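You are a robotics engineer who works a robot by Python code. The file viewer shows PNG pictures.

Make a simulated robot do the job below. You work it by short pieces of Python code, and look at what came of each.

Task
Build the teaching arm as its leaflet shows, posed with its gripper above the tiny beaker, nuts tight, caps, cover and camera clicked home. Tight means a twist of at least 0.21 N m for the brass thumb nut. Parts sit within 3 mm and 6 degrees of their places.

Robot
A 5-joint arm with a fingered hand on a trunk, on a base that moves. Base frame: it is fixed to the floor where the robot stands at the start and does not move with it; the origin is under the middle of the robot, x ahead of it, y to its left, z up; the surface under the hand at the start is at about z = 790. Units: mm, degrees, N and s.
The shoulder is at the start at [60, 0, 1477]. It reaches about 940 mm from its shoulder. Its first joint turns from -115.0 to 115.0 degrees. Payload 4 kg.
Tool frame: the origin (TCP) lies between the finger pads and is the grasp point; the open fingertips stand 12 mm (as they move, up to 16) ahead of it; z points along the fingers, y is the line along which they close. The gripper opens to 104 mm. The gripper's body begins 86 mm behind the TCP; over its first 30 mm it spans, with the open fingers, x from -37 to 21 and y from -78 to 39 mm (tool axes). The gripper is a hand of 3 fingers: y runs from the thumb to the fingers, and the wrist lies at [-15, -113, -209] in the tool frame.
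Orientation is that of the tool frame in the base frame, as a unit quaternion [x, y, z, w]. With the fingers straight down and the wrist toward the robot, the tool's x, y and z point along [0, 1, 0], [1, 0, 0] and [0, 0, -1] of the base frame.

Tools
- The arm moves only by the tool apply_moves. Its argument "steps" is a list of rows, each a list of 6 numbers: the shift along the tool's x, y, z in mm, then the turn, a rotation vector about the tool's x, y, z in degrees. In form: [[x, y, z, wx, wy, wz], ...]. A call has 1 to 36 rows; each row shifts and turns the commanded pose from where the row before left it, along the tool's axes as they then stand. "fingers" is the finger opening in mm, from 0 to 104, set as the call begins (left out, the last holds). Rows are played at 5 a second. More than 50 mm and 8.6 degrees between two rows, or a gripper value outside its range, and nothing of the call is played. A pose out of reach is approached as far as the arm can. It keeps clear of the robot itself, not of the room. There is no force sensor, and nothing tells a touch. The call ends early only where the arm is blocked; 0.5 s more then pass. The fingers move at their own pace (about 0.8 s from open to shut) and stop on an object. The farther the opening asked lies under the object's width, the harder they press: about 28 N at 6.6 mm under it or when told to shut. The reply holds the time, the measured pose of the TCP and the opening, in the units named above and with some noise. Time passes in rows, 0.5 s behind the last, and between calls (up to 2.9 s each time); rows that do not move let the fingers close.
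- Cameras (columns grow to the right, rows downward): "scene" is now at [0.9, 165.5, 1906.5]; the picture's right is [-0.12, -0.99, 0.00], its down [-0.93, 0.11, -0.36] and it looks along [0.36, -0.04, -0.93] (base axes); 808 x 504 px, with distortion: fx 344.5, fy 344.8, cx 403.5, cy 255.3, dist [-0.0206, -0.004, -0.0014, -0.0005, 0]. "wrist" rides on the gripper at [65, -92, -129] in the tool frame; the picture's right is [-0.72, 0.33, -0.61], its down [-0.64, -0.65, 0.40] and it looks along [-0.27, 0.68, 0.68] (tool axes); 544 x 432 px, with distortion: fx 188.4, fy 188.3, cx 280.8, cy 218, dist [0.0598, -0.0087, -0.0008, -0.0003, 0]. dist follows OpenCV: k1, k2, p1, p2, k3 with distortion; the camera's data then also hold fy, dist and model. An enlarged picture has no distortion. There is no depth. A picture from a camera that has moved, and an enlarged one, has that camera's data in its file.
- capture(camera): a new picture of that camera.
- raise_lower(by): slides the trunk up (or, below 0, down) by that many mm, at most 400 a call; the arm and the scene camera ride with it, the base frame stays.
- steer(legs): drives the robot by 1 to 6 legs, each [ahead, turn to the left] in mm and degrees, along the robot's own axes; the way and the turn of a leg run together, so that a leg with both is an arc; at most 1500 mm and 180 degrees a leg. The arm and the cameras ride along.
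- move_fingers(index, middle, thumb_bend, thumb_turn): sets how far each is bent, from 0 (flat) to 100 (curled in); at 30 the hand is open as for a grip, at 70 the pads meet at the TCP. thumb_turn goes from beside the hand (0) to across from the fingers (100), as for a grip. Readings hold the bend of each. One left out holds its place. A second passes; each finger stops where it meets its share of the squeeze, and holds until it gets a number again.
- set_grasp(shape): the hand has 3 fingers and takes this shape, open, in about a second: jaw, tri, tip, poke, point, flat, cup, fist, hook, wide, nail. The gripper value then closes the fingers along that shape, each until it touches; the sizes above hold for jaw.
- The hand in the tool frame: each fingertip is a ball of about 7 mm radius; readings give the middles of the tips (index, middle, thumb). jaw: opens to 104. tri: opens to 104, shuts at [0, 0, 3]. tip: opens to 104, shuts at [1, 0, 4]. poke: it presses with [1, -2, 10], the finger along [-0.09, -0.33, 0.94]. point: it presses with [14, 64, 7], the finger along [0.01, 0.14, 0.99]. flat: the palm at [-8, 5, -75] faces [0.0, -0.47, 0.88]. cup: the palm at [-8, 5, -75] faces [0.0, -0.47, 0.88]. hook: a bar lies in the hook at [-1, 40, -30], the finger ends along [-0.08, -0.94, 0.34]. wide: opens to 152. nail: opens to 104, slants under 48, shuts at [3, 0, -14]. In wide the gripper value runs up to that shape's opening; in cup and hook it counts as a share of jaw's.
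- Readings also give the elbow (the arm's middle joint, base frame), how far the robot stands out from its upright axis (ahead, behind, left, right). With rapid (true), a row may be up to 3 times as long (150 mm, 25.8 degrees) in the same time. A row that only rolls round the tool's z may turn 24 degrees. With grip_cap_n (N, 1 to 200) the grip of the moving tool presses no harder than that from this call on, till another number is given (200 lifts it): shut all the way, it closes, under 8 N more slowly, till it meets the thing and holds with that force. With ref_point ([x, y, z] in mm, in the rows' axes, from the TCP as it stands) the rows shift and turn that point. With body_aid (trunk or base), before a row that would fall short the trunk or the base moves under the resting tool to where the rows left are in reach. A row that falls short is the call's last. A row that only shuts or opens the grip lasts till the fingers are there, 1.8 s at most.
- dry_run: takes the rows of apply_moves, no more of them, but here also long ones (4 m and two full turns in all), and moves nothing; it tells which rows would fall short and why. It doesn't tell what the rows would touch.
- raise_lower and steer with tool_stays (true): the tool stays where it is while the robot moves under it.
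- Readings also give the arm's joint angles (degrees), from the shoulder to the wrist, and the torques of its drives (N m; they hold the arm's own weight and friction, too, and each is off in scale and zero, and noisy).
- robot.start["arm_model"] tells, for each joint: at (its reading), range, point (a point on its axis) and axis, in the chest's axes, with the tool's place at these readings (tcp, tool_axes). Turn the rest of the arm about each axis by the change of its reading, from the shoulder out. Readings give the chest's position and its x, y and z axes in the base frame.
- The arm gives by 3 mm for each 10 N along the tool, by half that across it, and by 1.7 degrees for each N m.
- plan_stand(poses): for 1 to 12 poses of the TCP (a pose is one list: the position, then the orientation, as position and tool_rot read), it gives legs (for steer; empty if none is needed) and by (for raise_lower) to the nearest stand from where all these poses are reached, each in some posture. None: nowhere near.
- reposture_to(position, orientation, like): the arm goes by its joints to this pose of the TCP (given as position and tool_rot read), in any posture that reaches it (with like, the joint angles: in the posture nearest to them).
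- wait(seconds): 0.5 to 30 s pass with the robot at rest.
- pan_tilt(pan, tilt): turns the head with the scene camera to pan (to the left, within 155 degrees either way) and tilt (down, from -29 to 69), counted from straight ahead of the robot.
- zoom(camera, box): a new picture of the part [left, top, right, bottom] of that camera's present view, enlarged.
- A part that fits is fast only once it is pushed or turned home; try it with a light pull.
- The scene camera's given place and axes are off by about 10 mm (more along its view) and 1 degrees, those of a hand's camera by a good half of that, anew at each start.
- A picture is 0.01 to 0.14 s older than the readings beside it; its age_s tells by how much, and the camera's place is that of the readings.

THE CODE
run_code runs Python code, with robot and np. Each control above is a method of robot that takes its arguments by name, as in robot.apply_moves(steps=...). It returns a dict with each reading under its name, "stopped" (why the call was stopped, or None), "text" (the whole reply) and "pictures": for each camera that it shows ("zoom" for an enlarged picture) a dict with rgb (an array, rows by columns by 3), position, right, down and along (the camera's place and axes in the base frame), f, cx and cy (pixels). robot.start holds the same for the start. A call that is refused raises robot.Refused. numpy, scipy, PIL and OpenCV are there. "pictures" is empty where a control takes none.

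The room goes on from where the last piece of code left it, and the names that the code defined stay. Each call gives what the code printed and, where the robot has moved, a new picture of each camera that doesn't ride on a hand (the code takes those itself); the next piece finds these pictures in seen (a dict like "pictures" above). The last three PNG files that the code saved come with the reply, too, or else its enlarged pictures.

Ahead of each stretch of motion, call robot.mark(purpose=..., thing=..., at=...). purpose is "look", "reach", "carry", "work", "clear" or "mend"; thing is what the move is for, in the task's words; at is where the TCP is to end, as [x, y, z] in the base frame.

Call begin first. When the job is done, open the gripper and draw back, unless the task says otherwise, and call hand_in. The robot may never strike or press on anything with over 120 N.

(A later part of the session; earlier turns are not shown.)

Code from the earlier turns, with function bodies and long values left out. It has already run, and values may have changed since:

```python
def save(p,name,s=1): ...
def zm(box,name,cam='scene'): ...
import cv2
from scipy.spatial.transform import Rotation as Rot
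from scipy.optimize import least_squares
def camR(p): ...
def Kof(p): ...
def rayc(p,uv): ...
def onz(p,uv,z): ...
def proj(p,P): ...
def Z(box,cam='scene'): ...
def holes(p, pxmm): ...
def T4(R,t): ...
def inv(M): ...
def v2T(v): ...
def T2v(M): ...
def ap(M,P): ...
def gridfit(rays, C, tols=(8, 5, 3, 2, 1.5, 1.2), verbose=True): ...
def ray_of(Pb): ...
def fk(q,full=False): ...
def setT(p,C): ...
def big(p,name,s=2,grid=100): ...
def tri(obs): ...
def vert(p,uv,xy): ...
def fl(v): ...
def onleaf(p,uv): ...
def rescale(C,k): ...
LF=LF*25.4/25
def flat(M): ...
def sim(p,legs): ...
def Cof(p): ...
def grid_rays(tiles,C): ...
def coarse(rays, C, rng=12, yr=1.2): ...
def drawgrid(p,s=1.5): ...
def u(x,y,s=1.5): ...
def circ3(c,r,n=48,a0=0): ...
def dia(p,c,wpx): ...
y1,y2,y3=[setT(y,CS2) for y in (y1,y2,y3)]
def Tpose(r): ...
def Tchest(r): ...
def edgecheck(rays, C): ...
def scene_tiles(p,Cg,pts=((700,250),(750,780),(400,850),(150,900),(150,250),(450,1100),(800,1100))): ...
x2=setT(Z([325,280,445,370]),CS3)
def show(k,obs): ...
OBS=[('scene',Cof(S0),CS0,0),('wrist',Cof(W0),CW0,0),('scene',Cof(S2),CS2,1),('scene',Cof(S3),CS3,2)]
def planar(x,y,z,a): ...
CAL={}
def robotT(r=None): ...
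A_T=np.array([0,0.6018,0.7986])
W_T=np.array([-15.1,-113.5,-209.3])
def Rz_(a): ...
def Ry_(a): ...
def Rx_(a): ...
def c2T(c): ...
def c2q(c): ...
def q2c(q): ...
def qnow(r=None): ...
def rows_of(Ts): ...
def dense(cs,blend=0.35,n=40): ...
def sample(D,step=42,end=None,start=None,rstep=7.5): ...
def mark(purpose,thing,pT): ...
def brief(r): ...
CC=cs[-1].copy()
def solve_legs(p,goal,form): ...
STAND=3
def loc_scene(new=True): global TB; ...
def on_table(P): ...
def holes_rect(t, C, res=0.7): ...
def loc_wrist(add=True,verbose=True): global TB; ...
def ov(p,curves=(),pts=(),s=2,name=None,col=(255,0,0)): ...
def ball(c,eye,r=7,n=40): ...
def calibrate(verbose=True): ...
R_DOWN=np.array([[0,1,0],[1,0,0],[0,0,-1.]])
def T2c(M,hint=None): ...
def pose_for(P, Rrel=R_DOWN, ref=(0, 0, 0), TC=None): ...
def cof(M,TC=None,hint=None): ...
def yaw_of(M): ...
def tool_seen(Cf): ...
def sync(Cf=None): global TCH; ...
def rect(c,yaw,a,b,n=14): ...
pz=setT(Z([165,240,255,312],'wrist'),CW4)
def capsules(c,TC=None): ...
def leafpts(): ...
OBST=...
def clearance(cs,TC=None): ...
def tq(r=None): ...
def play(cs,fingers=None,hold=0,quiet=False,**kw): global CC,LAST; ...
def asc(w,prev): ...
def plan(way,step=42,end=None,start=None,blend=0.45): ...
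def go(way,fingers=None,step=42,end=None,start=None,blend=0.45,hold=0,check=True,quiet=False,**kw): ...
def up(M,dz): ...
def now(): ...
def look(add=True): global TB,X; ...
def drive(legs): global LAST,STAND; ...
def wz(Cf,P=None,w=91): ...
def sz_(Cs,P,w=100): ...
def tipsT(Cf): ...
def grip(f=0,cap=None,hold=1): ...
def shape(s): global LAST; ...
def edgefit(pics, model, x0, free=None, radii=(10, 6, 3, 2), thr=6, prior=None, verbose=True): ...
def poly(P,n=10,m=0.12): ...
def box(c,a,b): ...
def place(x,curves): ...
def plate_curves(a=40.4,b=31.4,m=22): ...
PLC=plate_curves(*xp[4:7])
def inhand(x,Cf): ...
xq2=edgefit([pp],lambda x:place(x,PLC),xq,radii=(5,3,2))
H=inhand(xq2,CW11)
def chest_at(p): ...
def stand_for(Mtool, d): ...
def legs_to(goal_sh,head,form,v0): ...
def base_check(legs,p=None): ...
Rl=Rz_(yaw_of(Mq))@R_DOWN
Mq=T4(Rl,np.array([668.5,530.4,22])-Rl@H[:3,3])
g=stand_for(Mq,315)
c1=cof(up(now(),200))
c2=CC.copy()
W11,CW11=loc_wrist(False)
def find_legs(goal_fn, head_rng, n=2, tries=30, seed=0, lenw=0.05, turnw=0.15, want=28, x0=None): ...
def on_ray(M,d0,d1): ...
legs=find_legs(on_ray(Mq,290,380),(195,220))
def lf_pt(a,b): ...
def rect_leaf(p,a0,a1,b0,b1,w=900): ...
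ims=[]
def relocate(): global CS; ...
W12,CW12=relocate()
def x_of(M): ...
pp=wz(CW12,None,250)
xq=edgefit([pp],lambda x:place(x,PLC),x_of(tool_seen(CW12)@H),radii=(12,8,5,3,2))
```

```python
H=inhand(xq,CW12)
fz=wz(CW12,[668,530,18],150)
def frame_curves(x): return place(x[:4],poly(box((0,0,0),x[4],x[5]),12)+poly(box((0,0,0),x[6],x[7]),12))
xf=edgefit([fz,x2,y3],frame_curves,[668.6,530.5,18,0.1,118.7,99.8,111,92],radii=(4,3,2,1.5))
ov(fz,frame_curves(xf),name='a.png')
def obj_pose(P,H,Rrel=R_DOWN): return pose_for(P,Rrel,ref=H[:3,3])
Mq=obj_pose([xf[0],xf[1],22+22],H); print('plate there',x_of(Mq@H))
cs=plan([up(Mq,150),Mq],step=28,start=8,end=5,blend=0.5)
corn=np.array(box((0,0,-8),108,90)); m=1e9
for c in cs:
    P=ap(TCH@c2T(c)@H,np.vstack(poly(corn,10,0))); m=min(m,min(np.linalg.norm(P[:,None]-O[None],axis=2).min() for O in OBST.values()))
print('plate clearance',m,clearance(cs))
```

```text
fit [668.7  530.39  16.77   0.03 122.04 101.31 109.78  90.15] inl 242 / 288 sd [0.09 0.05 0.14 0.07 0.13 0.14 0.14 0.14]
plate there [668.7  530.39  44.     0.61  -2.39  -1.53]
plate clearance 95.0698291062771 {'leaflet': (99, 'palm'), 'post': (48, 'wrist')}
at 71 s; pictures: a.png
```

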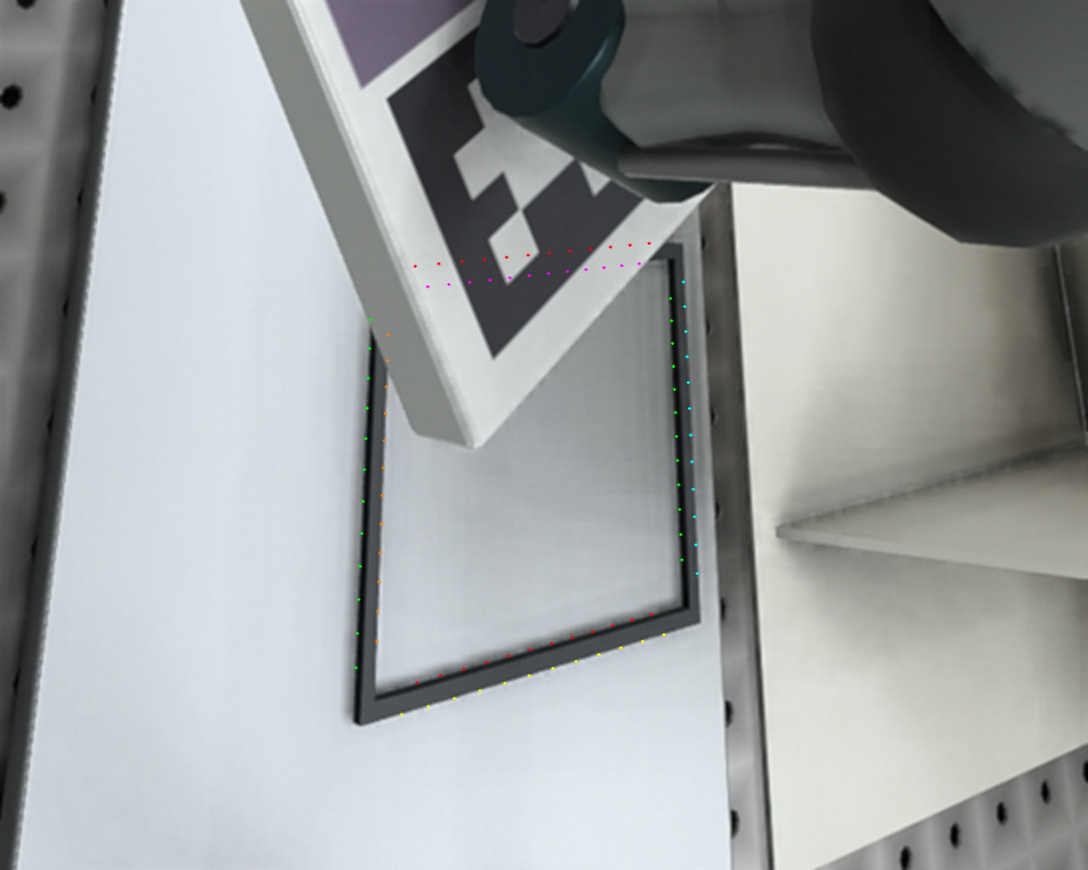

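```python
def solve_pose(P,H,yaw=None,wy=1.0,wt=1.0,verbose=True):
    # the arm's pose that puts the held part's origin at P, as level as can be and at this yaw
    def mk(v): return pose_for(P,Rot.from_rotvec(np.radians([v[0],v[1],0])).as_matrix()@R_DOWN,ref=H[:3,3])
    def f(v):
        x=x_of(mk(v)@H); return np.r_[wt*x[4],wt*x[5],0 if yaw is None else wy*((x[3]-yaw+180)%360-180)]
    s=least_squares(f,[0,0],diff_step=None); M=mk(s.x)
    if verbose: print('part',x_of(M@H),'hand tilt',s.x)
    return M
FR=[668.7,530.4]
Mq=solve_pose(FR+[44],H,0,wy=3)
go([up(Mq,150),Mq],step=28,start=8,end=5,blend=0.5)
W13,CW13=look(); pp=wz(CW13,None,270); xq=edgefit([pp],lambda x:place(x,PLC),x_of(tool_seen(CW13)@H),radii=(10,5,3,2))
ov(pp,place(xq,PLC)+frame_curves([668.7,530.4,18,0,120,100,111.5,92]),name='a.png'); print(T2v(inhand(xq,CW13)))
```

```text
part [668.7  530.4   44.     0.24  -2.6   -1.69] hand tilt [0.26 0.03]
clear {'leaflet': (99, 'palm'), 'post': (47, 'wrist')}
t 75.2 rows 18 gap 28.1 dq [-0.22  0.55 -0.59  0.01  0.17] tq [ -0.27 -13.35  -1.25  -0.88   0.11] tips [[3.1, 20.5, -12.6], [-8.7, -3.4, -57.3], [2.5, -22.5, -13.9]]
grid 50 of 76 rms mm 0.06
shift [1.85 4.4 ] score 1.56 cam moved by [-0.35  0.1  -1.19] [0.17 0.05 0.  ] span [584.2 177.8] [762.  355.6]
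sync shift [ 2.3  -1.14 -3.9 ] rot [ 0.06 -0.07  0.15]
fit [668.94 527.68  41.72   1.4   -2.9   -1.14] inl 64 / 96 sd [0.1  0.05 0.12 0.07 0.16 0.11]
[ 2.69 -1.55 -0.06  0.11 -0.84 -4.73]
at 75 s; pictures: scene, a.png
```

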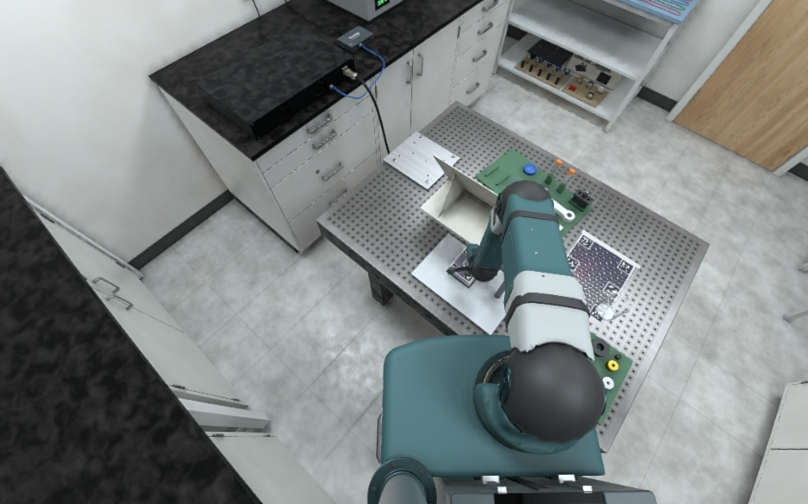

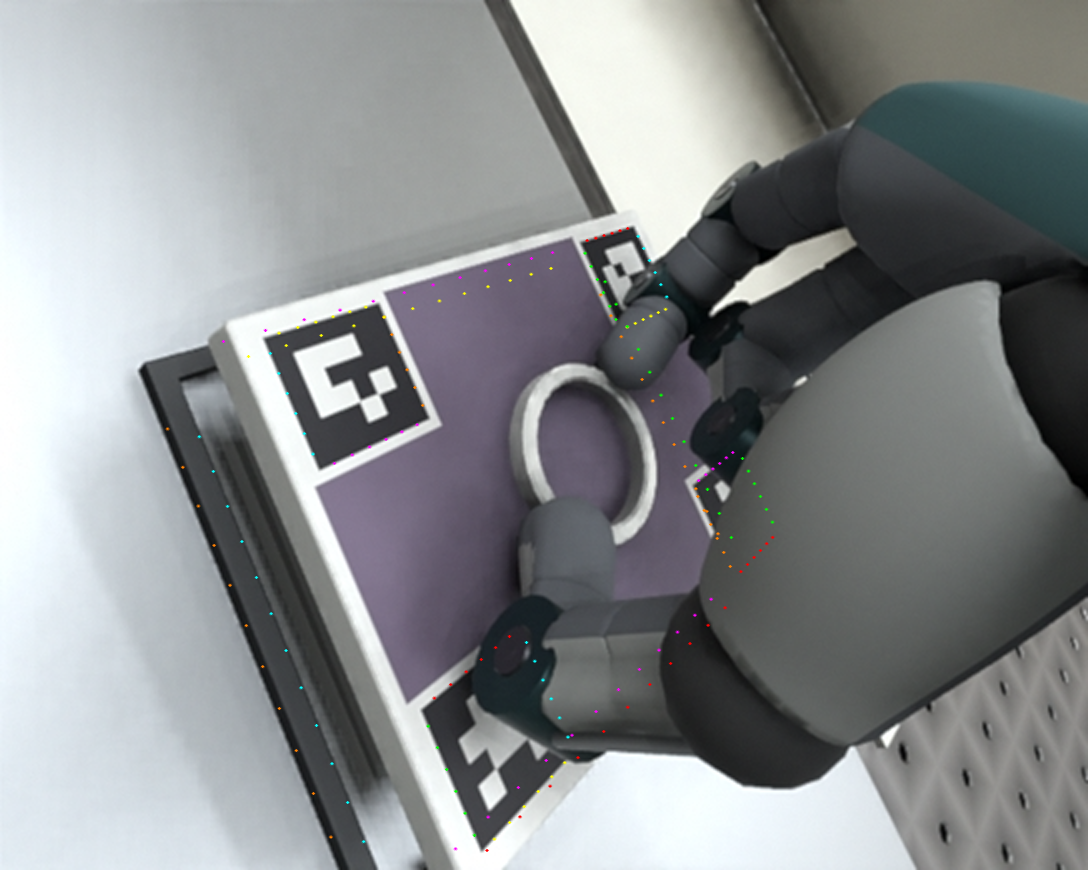

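```python
H=inhand(xq,CW13)
def fixrot(Cf,H):
    # fold the difference between the seen and the commanded tool pose into the in-hand transform
    return inv(now())@tool_seen(Cf)@H
He=fixrot(CW13,H)
Mq=solve_pose(FR+[30.5],He,0,wy=4)
go([Mq],step=6,start=4,end=3,check=False)
W14,CW14=look(False); pp=wz(CW14,None,290); xq=edgefit([pp],lambda x:place(x,PLC),x_of(tool_seen(CW14)@H),radii=(8,5,3,2))
ov(pp,place(xq,PLC)+frame_curves([668.7,530.4,18,0,120,100,111.5,92]),name='a.png'); print(T2v(inhand(xq,CW14)))
print(place(xq,[box((0,0,-8),108,90)]))
```

```text
part [668.7  530.4   30.5    0.15  -3.11  -2.02] hand tilt [0.88 0.68]
t 76.1 rows 3 gap 28.1 dq [-0.18  0.4  -0.26 -0.12  0.02] tq [ -0.04 -13.18  -1.54  -0.92   0.13] tips [[3.1, 20.5, -12.6], [-8.7, -3.4, -57.3], [2.5, -22.5, -13.9]]
grid 43 of 59 rms mm 0.09
shift [0.09 0.28] score 1.69 cam moved by [-0.15 -0.09  0.75] [ 0.03 -0.02  0.11] span [584.2 203.2] [762.  355.6]
sync shift [ 2.13 -0.71 -2.68] rot [0.1  0.04 0.27]
fit [668.53 530.83  31.68   0.32  -3.06  -1.8 ] inl 64 / 96 sd [0.1  0.05 0.11 0.07 0.17 0.12]
[ 2.69 -1.55 -0.06  0.1  -0.83 -4.69]
[array([[615.06, 485.08,  24.4 ],
       [723.01, 485.86,  27.79],
       [722.51, 575.73,  22.99],
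       [614.56, 574.95,  19.6 ]])]
at 76 s; pictures: scene, a.png
```

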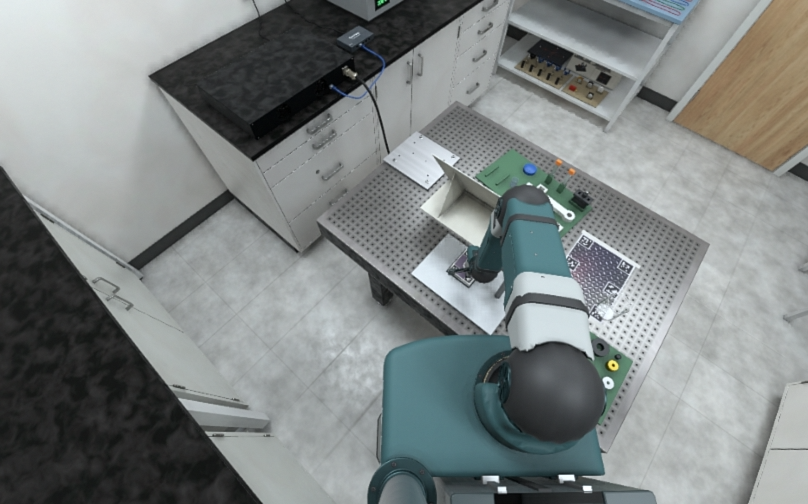

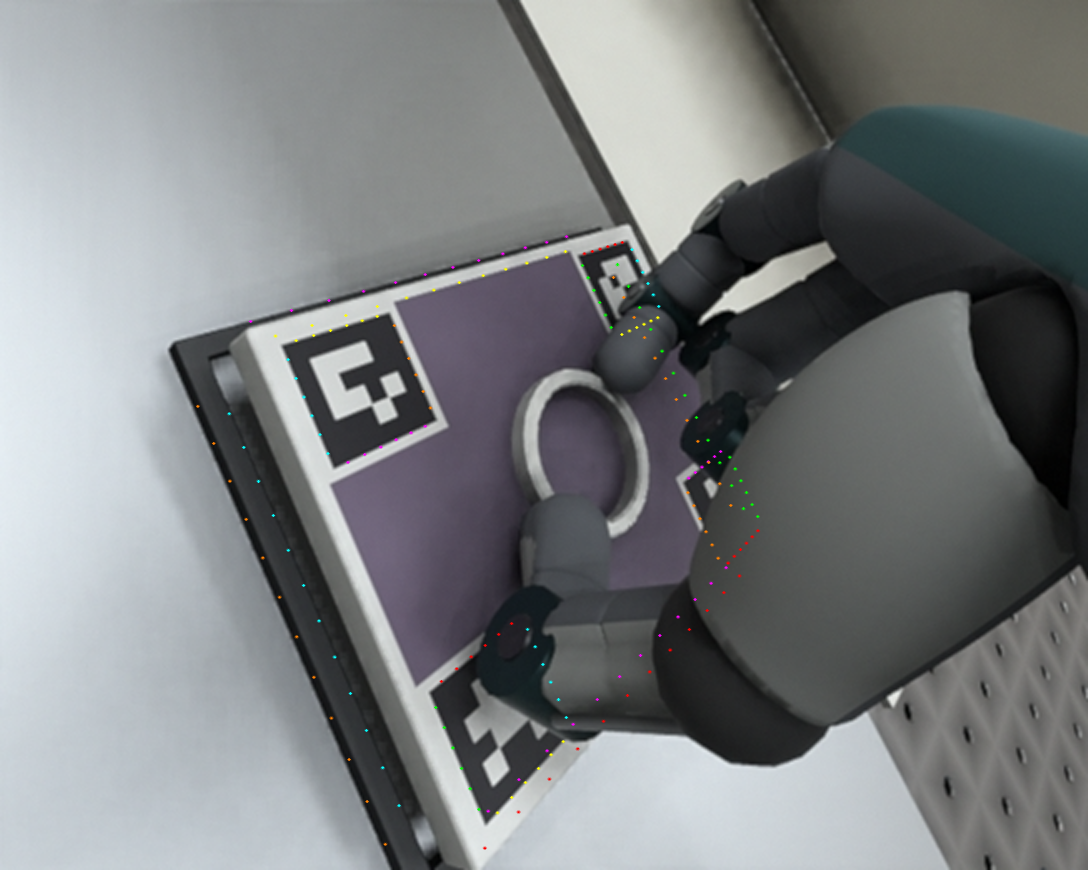

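```python
t0=tq()
go([up(now(),-8.5)],step=3.5,start=3,end=2,check=False)
W14,CW14=loc_wrist(False); pp=wz(CW14,None,290); xq=edgefit([pp],lambda x:place(x,PLC),[668.6,530.6,24,0.3,-1,-0.5],radii=(10,8,5,3,2))
ov(pp,place(xq,PLC),name='a.png'); print(tq()-t0,tool_seen(CW14)[:3,3],now()[:3,3])
```

```text
t 77.0 rows 3 gap 28.1 dq [-0.08  0.25 -0.17 -0.15 -0.08] tq [  0.43 -13.06  -1.88  -0.95   0.02] tips [[3.1, 20.5, -12.6], [-8.7, -3.4, -57.3], [2.5, -22.5, -13.9]]
grid 40 of 50 rms mm 0.08
shift [0.49 1.85] score 1.77 cam moved by [ 0.49  0.3  -0.52] [ 0.01  0.14 -0.07] span [584.2 203.2] [762.  355.6]
fit [667.99 531.29  24.16   0.01  -0.27  -0.17] inl 62 / 96 sd [0.09 0.05 0.11 0.07 0.18 0.12]
[ 0.47  0.12 -0.34 -0.03 -0.11] [667.31 530.83  19.52] [667.84 530.46  18.47]
at 77 s; pictures: scene, a.png
```

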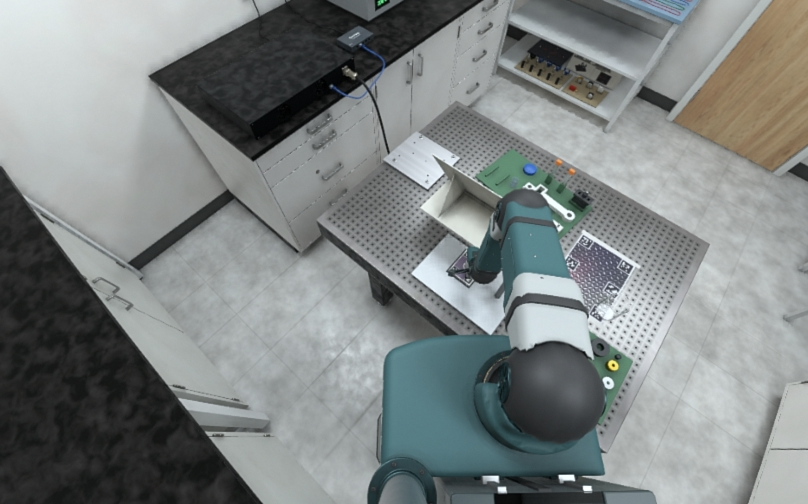

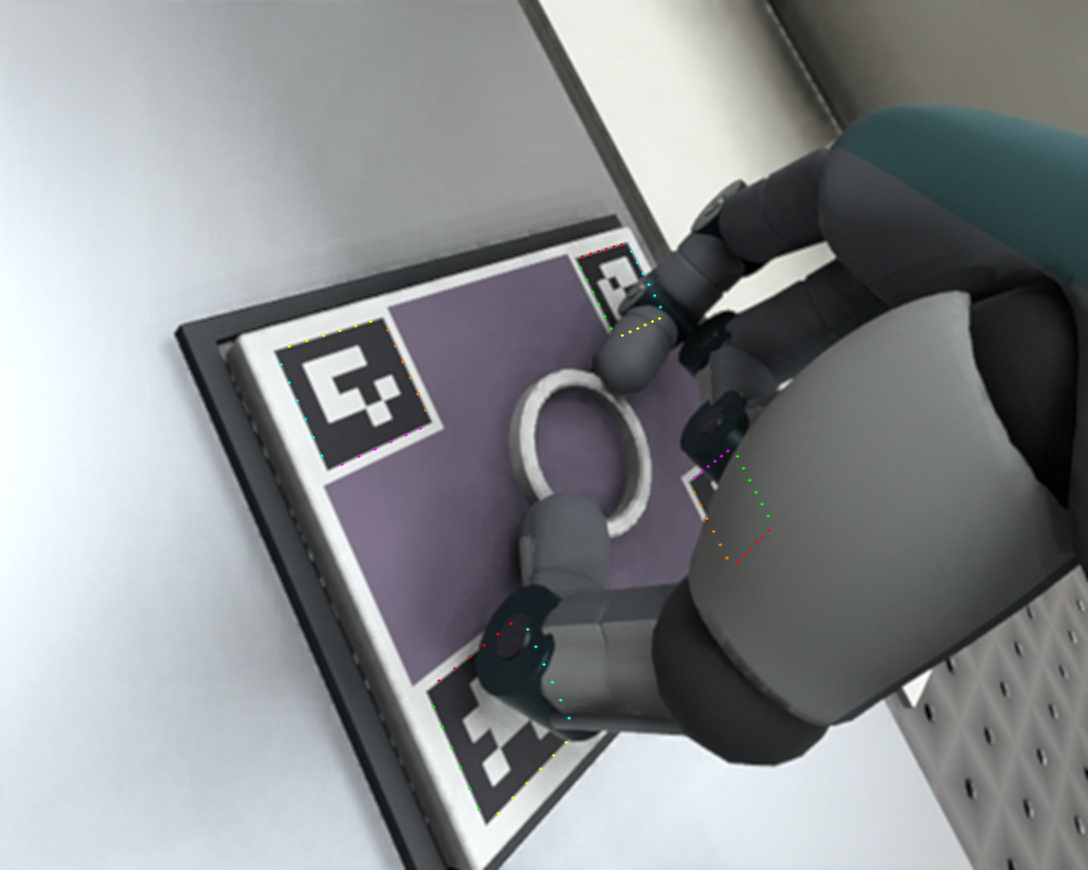

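```python
def within(P,dmax,dmin=0):
    def g(sh,h): d=np.hypot(*(np.array(P[:2])-sh)); return [max(0,d-dmax),max(0,dmin-d)]
    return g
legs=find_legs(within([236,451],632),(172,205),tries=12)
e=base_check(legs)[1]; TCn=chest_at(e); cb=cof(pose_for([236.1,451.3,330],TC=TCn),TCn); print(cb)
mark('clear','marker plate',[720,560,330])
go([up(now(),12)],fingers=42,step=6,start=1.5,end=6,check=False,quiet=True)
Wq,Cq=loc_wrist(False); pp=wz(Cq,[668,530,24],260); xq=edgefit([pp],lambda x:place(x,PLC),[668,531.2,24.2,0,0,0],radii=(6,3,2)); PLATE=xq.copy(); ov(pp,place(xq,PLC),name='a.png')
mark('reach','tiny beaker',[236,451,37])
c2=np.array([CC[0],340,-140,143,0]); c3=np.array([cb[0],350,-135,143,0])
cs=plan([up(now(),150),c2,c3]); print(clearance(cs),[ap(TCH,c2T(c)[:3,3]).round() for c in cs[::3]])
```

```text
legs [[103.7, 15.7], [191.6, -37.3]] ({'leg': 27, 'column': 28, 'bench': 201}, array([ 900.17,  645.38, -161.18])) miss [0.09 0.  ]
[  -4.14  518.23 -146.21  143.      0.  ]
grid 47 of 61 rms mm 0.10
shift [0.65 0.56] score 1.77 cam moved by [ 0.27 -0.47  0.18] [0.07 0.05 0.09] span [584.2 177.8] [762.  355.6]
fit [668.26 531.18  24.06   0.06  -0.09  -0.06] inl 74 / 96 sd [0.09 0.04 0.13 0.06 0.15 0.11]
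{'leaflet': (91, 'palm'), 'post': (46, 'wrist')} [array([668., 530.,  30.]), array([668., 531., 129.]), array([679., 538., 242.]), array([702., 530., 339.])]
at 78 s; pictures: scene, a.png
```

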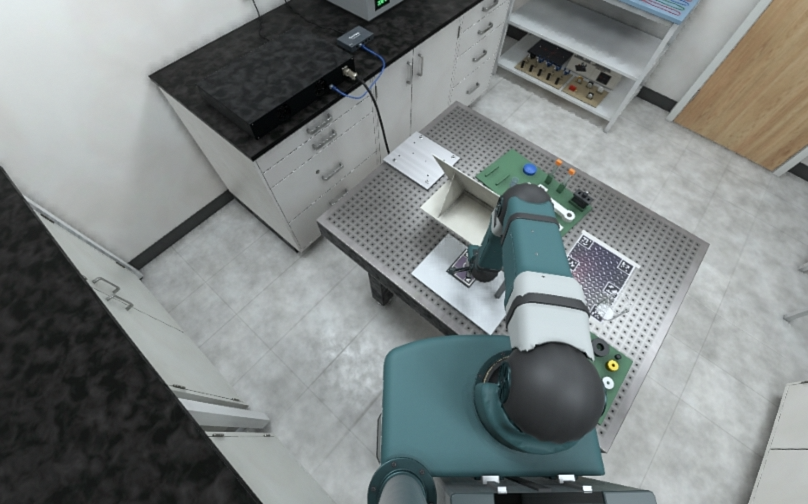

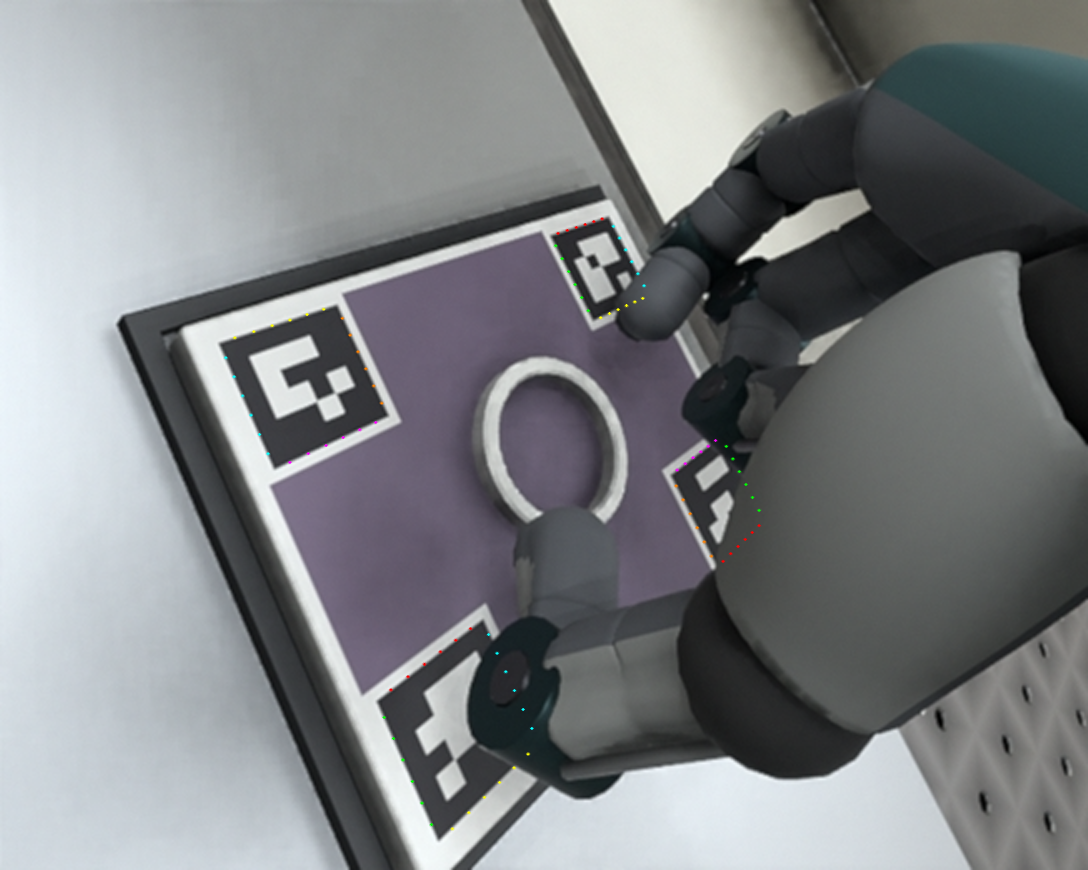

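```python
play(cs)
shape('jaw')
drive(legs)
W,CW=relocate()
bz=wz(CW,[236,451,28],90)
def cyl_sil(c,r,z0,z1,eye,n=8):
    d=np.array(c[:2])-eye[:2]; D=np.linalg.norm(d); d=d/D; nn=np.array([-d[1],d[0]]); a=np.arcsin(min(1,r/D)); out=[]
    for s in (-1,1):
        q=np.array(c[:2])+r*(s*np.cos(a)*nn-np.sin(a)*d); out.append(np.c_[np.full(n,q[0]),np.full(n,q[1]),np.linspace(z0,z1,n)])
    return out
xb=edgefit([bz,pz],lambda x:[circ3(x[:3],x[3],40)],[236.1,451.3,44.6,14.2],radii=(6,3,2),thr=3)
ov(bz,[circ3(xb[:3],xb[3]),circ3([xb[0],xb[1],6.5],12.5)],name='a.png')
```

```text
t 80.4 rows 10 gap 41.4 dq [-0.14 -0.04  0.17 -0.04  0.  ] tq [ -0.51 -10.67  -2.19  -0.57   0.14] tips [[1.6, 27.8, -13.2], [-9.1, -4.1, -47.6], [0.8, -29.0, -15.0]]
jaw t 81.3 gap 96.9 tips [[5.4, 55.9, 4.1], [-9.9, 51.5, 3.3], [1.1, -59.1, 1.6]]
t 84.6 None {} [ 900.57  646.84 -161.57]
grid 578 of 1110 rms mm 0.20
shift [-0.36  0.16] score 1.13 {'near': (34, 0), 'far': (12, 0), 'right': (19, 0), 'left': (28, 0)}
grid 452 of 537 rms mm 0.25
shift [-0.14 -0.52] score 1.70 cam moved by [ 1.26 -0.92 -0.1 ] [0.03 0.1  0.01] span [0. 0.] [ 584.2 1143. ]
sync shift [ 1.16 -2.91 -0.14] rot [ 0.01 -0.07  0.07]
robot [ 900.81  646.89 -161.56] res [[ 0.01  0.02 -0.03 -0.7   0.63 -0.07]
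 [-0.04 -0.09  0.    0.21 -0.03  0.1 ]]
fit [236.73 451.31  44.55  14.21] inl 75 / 80 sd [0.14 0.05 0.26 0.03]
at 85 s; pictures: scene, a.png
```

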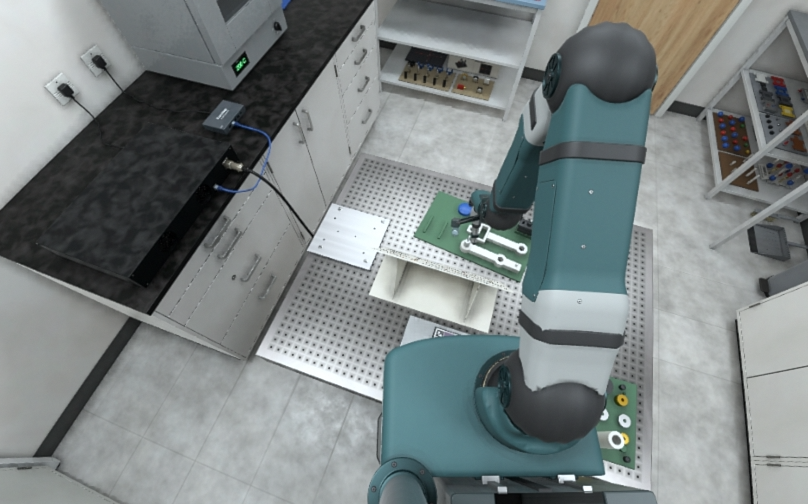

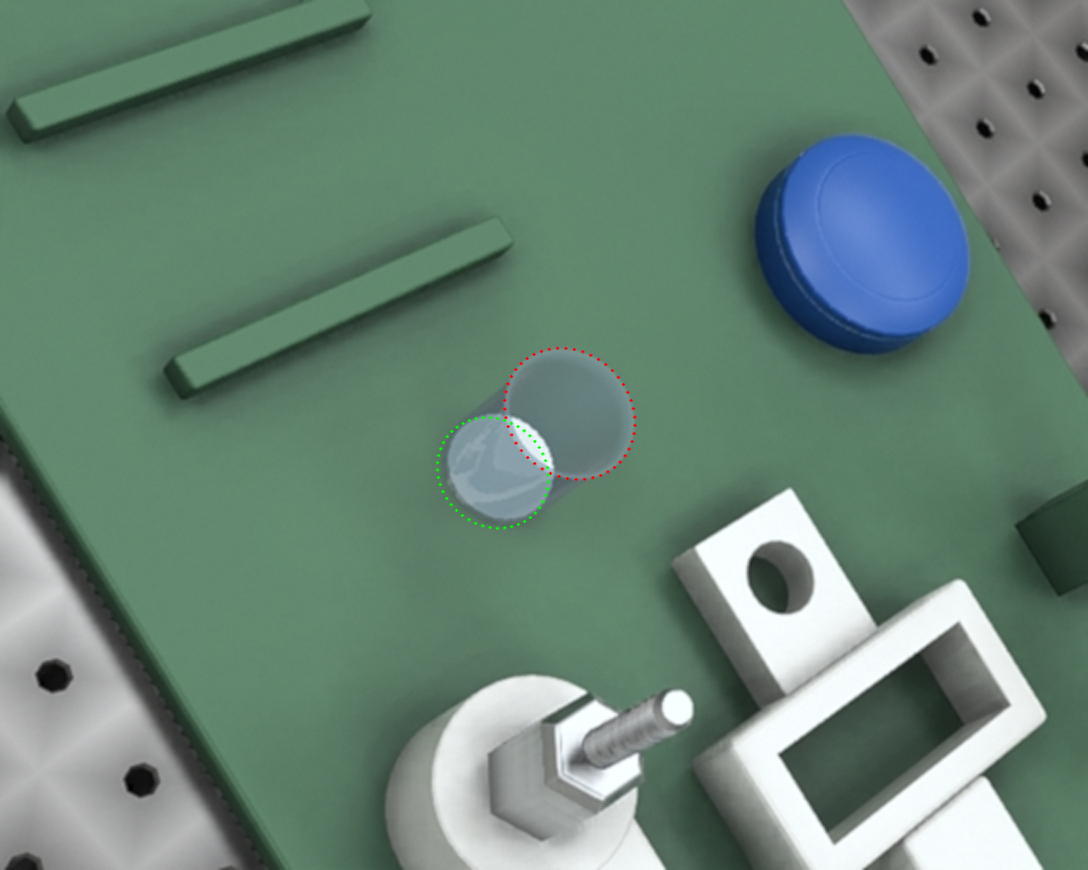

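```python
VIEW={}
def keep(name,Cf,P,w=91): VIEW.setdefault(name,[]).append(wz(Cf,P,w)); return VIEW[name][-1]
for n,P,w in (('l1post',[285.8,504,55],91),('l1hex',[304,632.8,33],91),('l2hex',[232,698,29],91),('l2slot',[211,545,29],100),('cover',[124,462,20],91)): keep(n,CW,P,w)
mark('reach','tiny beaker',[236.6,451.3,34.5])
Mp=pose_for([236.6,451.3,34.5],ref=(-2,-0.5,0))
go([up(Mp,170),up(Mp,30)],fingers=48,end=8)
W,CW=look()
Mp=pose_for([236.6,451.3,34.5],ref=(-2,-0.5,0))
for n,P,w in (('l1post',[285.8,504,55],150),('l2slot',[211,545,29],130)): keep(n,CW,P,w)
go([Mp],step=14,end=4,start=8,check=False)
grip(0,6,hold=4)
W,CW=look(False); p=wz(CW,None,140); ov(p,[circ3([236.6,451.3,44.6],14.2),circ3([236.6,451.3,6.5],12.5)]+[ball(c,CW[:3,3]) for c in tipsT(CW)],name='a.png'); print(tool_seen(CW)[:3,3])
```

```text
clear {'leaflet': (100, 'cam'), 'pins': (101, 'palm')}
t 87.0 rows 10 gap 46.9 dq [-0.19  0.72 -0.99  0.48  0.1 ] tq [ -0.17 -14.99  -4.16  -0.76   0.11] tips [[6.3, 31.2, 4.0], [-11.3, 31.2, 4.0], [0.3, -30.7, 3.2]]
grid 130 of 147 rms mm 0.16
shift [-3.52  0.24] score 1.76 cam moved by [-2.02  0.95  1.06] [ 0.    0.   -0.06] span [ 0.  76.2] [355.6 533.4]
sync shift [ 3.17 -2.81 -2.62] rot [ 0.08 -0.15  0.18]
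t 87.9 rows 3 gap 46.9 dq [-0.26 -0.2   0.31  0.08  0.2 ] tq [ -0.77 -14.22  -4.58  -0.77   0.17] tips [[6.3, 31.2, 4.0], [-11.3, 31.2, 4.0], [0.3, -30.7, 3.2]]
t 89.9 rows 4 gap 18.3 dq [-0.26 -0.2   0.51 -0.12  0.2 ] tq [ -0.23 -14.41  -4.15  -0.7    0.06] tips [[6.2, 16.5, 3.3], [-10.4, 14.9, 3.6], [-0.9, -20.5, 2.8]]
grid 104 of 113 rms mm 0.21
shift [2.34 0.82] score 1.85 cam moved by [ 1.36  0.22 -0.55] [-0.05 -0.04 -0.03] span [  0. 127.] [355.6 482.6]
sync shift [ 4.1  -2.98  0.57] rot [ 0.04 -0.19  0.21]
[237.63 449.24  37.59]
at 90 s; pictures: scene, a.png
```

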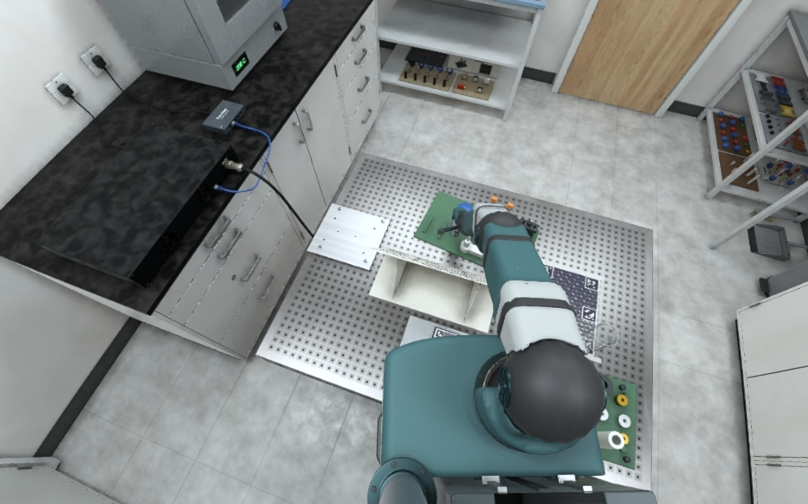

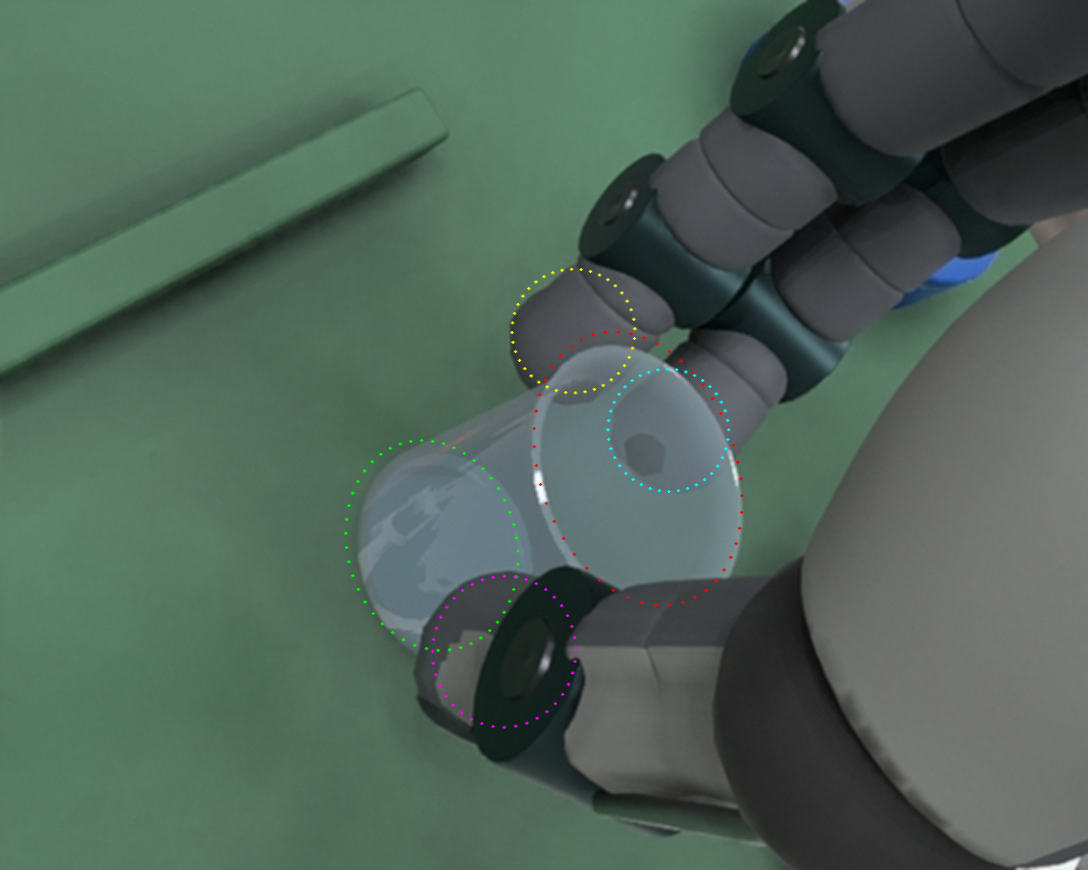

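```python
mark('carry','tiny beaker',[668.3,531.2,55])
c2=CC.copy(); c2[1]=350; c2[2]=CC[2]+320
go([up(now(),170),c2],step=40,start=8)
W,CW=look(False); p=wz(CW,None,110); Mt=tool_seen(CW)
def beaker_curves(x): return place(x[:6],[circ3([0,0,0],14.2,50),circ3([0,0,-38],12.5,40)])
x0=np.r_[ap(Mt,[-2,-1.5,-7]),0,0,0]
xb=edgefit([p],beaker_curves,x0,free=[0,1,4,5],radii=(10,6,3,2),thr=3); ov(p,beaker_curves(xb),name='a.png'); print(T2v(inhand(xb,CW))[3:],Mt[:3,3])
legs=find_legs(lambda sh,h:[max(0,1040-sh[0]),max(0,abs(sh[1]-760)-40)],(175,205),tries=12)
```

```text
clear {'leaflet': (84, 'fore'), 'pins': (102, 'palm')}
t 92.7 rows 12 gap 18.2 dq [-0.16 -0.04  0.01  0.13  0.2 ] tq [ -0.81 -11.06  -2.36  -0.67   0.11] tips [[5.5, 16.2, 5.4], [-10.4, 14.9, 3.6], [0.1, -19.8, 2.8]]
grid 461 of 535 rms mm 0.26
shift [ 0.47 -0.66] score 1.72 cam moved by [-0.05  0.19 -0.18] [-0.07 -0.03 -0.02] span [-0.  0.] [ 584.2 1143. ]
sync shift [ 3.36 -2.41  0.67] rot [ 0.03 -0.01  0.14]
fit [399.9  495.41 364.69   0.     0.75   0.05] inl 47 / 90 sd [0.05 0.04 0.16 0.13]
[-2.62 -0.83 -7.  ] [399.78 492.67 357.69]
legs [[-112.1, 13.3], [-108.4, -6.7]] ({'leg': 26, 'column': 30, 'bench': 221}, array([1094.36,  745.32, -155.  ])) miss [0.01 0.04]
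at 93 s; pictures: scene, a.png
```

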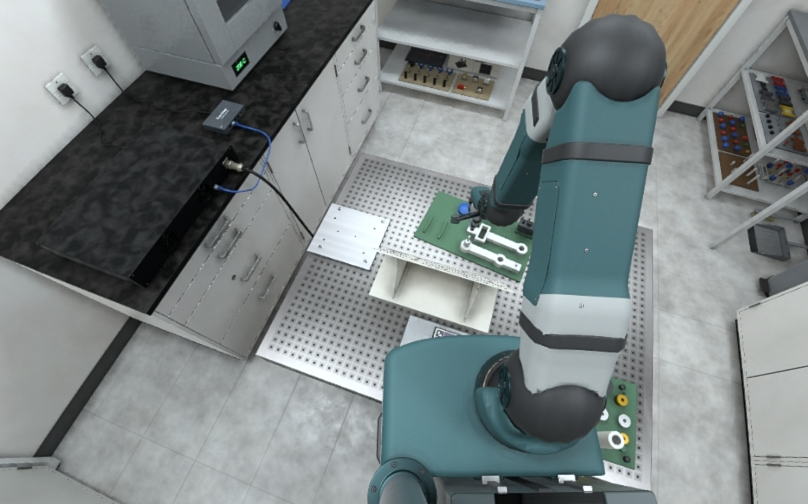

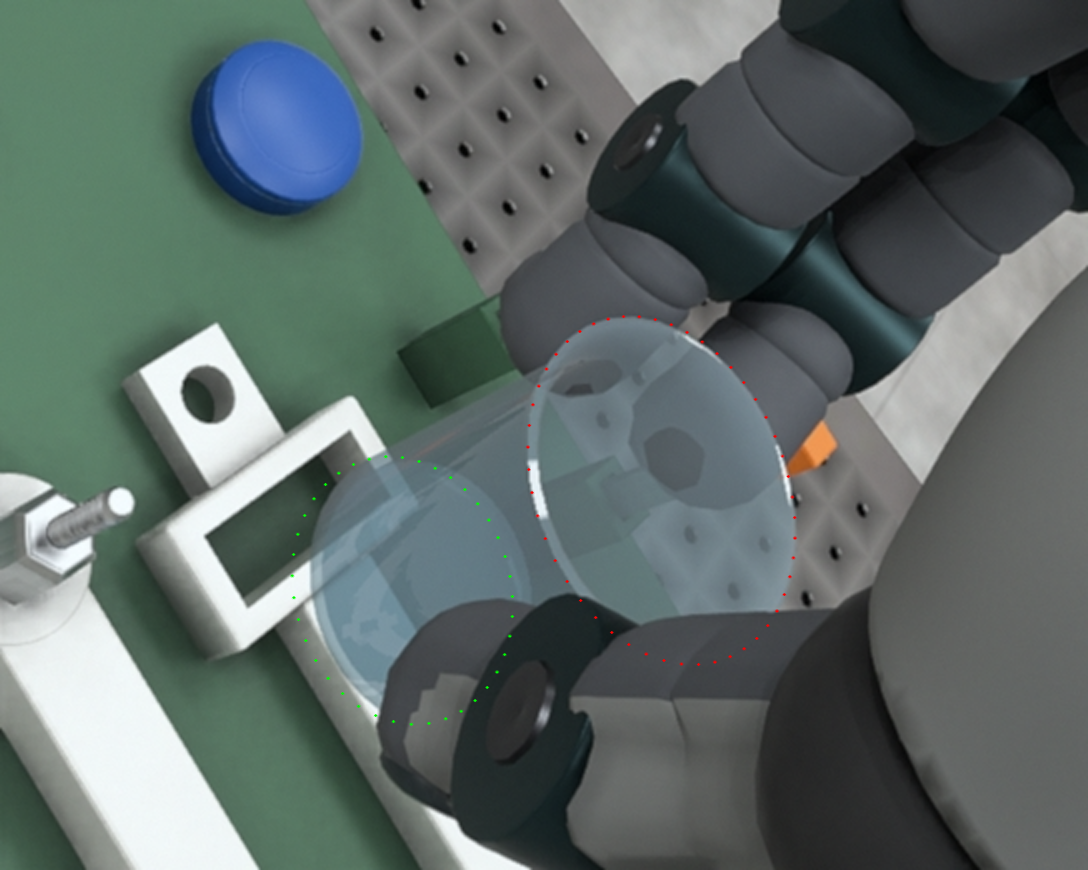

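```python
H=inhand(xb,CW)
xx=edgefit([bz,pz],lambda x:[circ3([236.7,451.3,x[0]],x[1],40)],[9,12],radii=(4,3,2),thr=3)
drive(legs)
W,CW=relocate()
PL=[PLATE[0],PLATE[1]]
Mq=pose_for(PL+[24.1+37+14],ref=H[:3,3]+[0,0,0])
go([up(Mq,170),Mq],end=5,hold=1)
W,CW=look(); p=wz(CW,None,130); Mt=tool_seen(CW)
def beaker_curves(x): return place(x[:6],[circ3([0,0,0],14.2,50),circ3([0,0,-35.5],12,40)])
xb=edgefit([p],beaker_curves,np.r_[ap(Mt,H[:3,3]),0,0,0],free=[0,1,4,5],radii=(6,3,2),thr=3)
ov(p,beaker_curves(xb)+[circ3(PL+[29],14),circ3(PL+[29],17.3)],name='a.png'); print(place(xb,[[0,0,-36]]),PL)
```

```text
fit [10.4  11.88] inl 59 / 80 sd [0.09 0.04]
t 95.3 None {} [1096.    745.06 -155.21]
grid 679 of 1189 rms mm 0.20
shift [ 0.61 -0.47] score 1.28 {'near': (36, 0), 'far': (15, 0), 'right': (25, 0), 'left': (31, 0)}
grid 429 of 547 rms mm 0.28
shift [ 0.04 -0.82] score 1.61 cam moved by [ 0.61 -0.89 -0.84] [ 0.    0.08 -0.  ] span [0. 0.] [ 762. 1143.]
sync shift [ 2.77 -0.4  -1.01] rot [ 0.13 -0.14  0.12]
robot [1096.58  743.48 -155.21] res [[ 0.02 -0.01 -0.01 -0.62  0.2   0.07]
 [-0.03 -0.07 -0.01  0.6  -0.22 -0.43]]
clear {'leaflet': (89, 'palm'), 'post': (61, 'wrist')}
t 97.7 rows 10 gap 16.5 dq [-0.22  0.12 -0.11  0.18  0.3 ] tq [ -0.27 -12.02   0.32  -0.77   0.08] tips [[5.9, 15.5, 4.4], [-10.4, 14.9, 3.6], [0.1, -20.6, 4.0]]
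grid 88 of 123 rms mm 0.33
shift [0.91 0.18] score 1.53 cam moved by [-0.6   0.12 -0.64] [-0.04 -0.08  0.08] span [381.  152.4] [762.  787.4]
sync shift [ 2.15  0.12 -0.04] rot [-0.02 -0.23  0.1 ]
fit [669.73 532.1   75.11   0.     0.1    0.72] inl 52 / 90 sd [0.04 0.04 0.12 0.13]
[array([669.27, 532.16,  39.12])] [np.float64(668.255586821094), np.float64(531.1797665895464)]
at 98 s; pictures: scene, a.png
```

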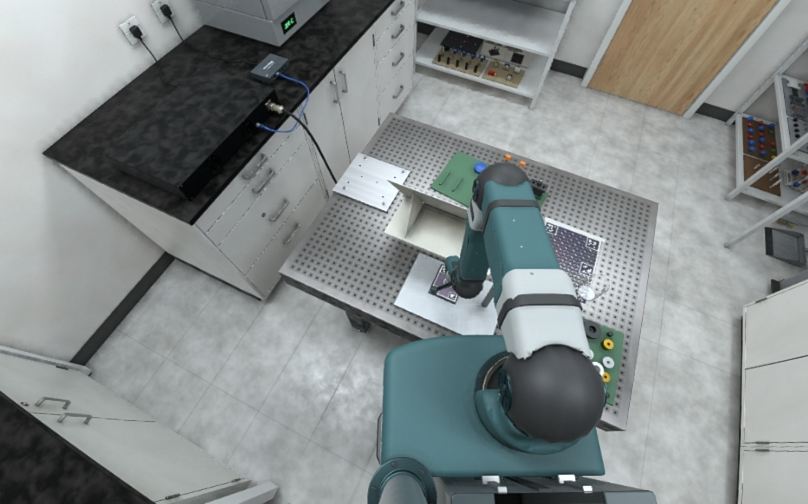

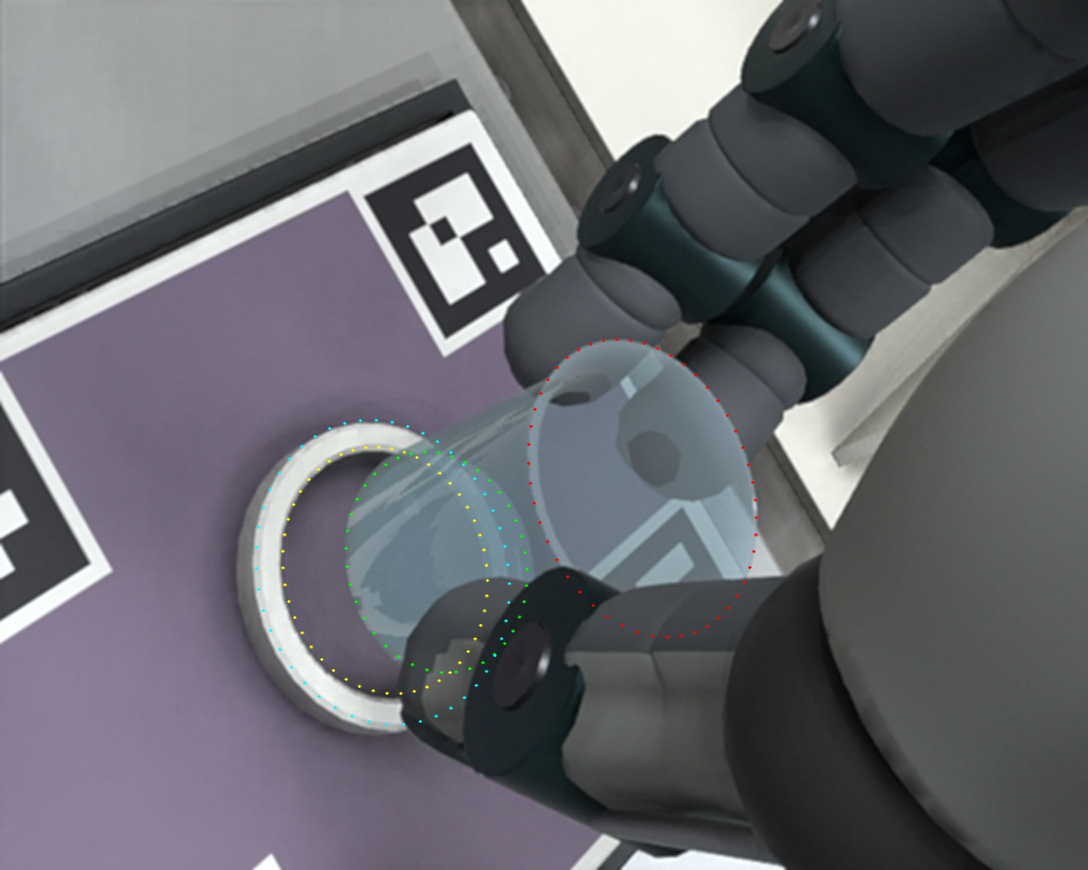

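```python
def shift(M,d): N=M.copy(); N[:3,3]+=np.array(d,float); return N
t0=tq()
go([shift(now(),[-1,-1,-7]),shift(now(),[-1,-1,-15.6])],step=6,start=4,end=2.5,check=False,hold=1)
W,CW=loc_wrist(False); p=wz(CW,None,130); Mt=tool_seen(CW)
xb=edgefit([p],beaker_curves,np.r_[ap(Mt,H[:3,3]),0,0,0],free=[0,1,4,5],radii=(6,3,2),thr=3)
ov(p,beaker_curves(xb),name='a.png'); print(tq()-t0,Mt[:3,3],now()[:3,3])
```

```text
t 98.8 rows 5 gap 18.1 dq [-0.33  0.12 -0.13  0.22  0.33] tq [  0.25 -12.13   0.39  -0.72   0.05] tips [[5.9, 15.5, 4.4], [-10.4, 14.9, 3.6], [-0.1, -19.3, 3.1]]
grid 52 of 82 rms mm 0.40
shift [0.93 1.62] score 1.70 cam moved by [-0.45  0.68 -0.41] [-0.11 -0.07  0.08] span [584.2 177.8] [762. 381.]
fit [667.74 530.31  59.63   0.     1.35   0.4 ] inl 54 / 90 sd [0.05 0.04 0.11 0.09]
[ 0.52 -0.11  0.07  0.05 -0.03] [668.35 527.38  52.64] [668.73 527.87  52.53]
at 99 s; pictures: scene, a.png
```

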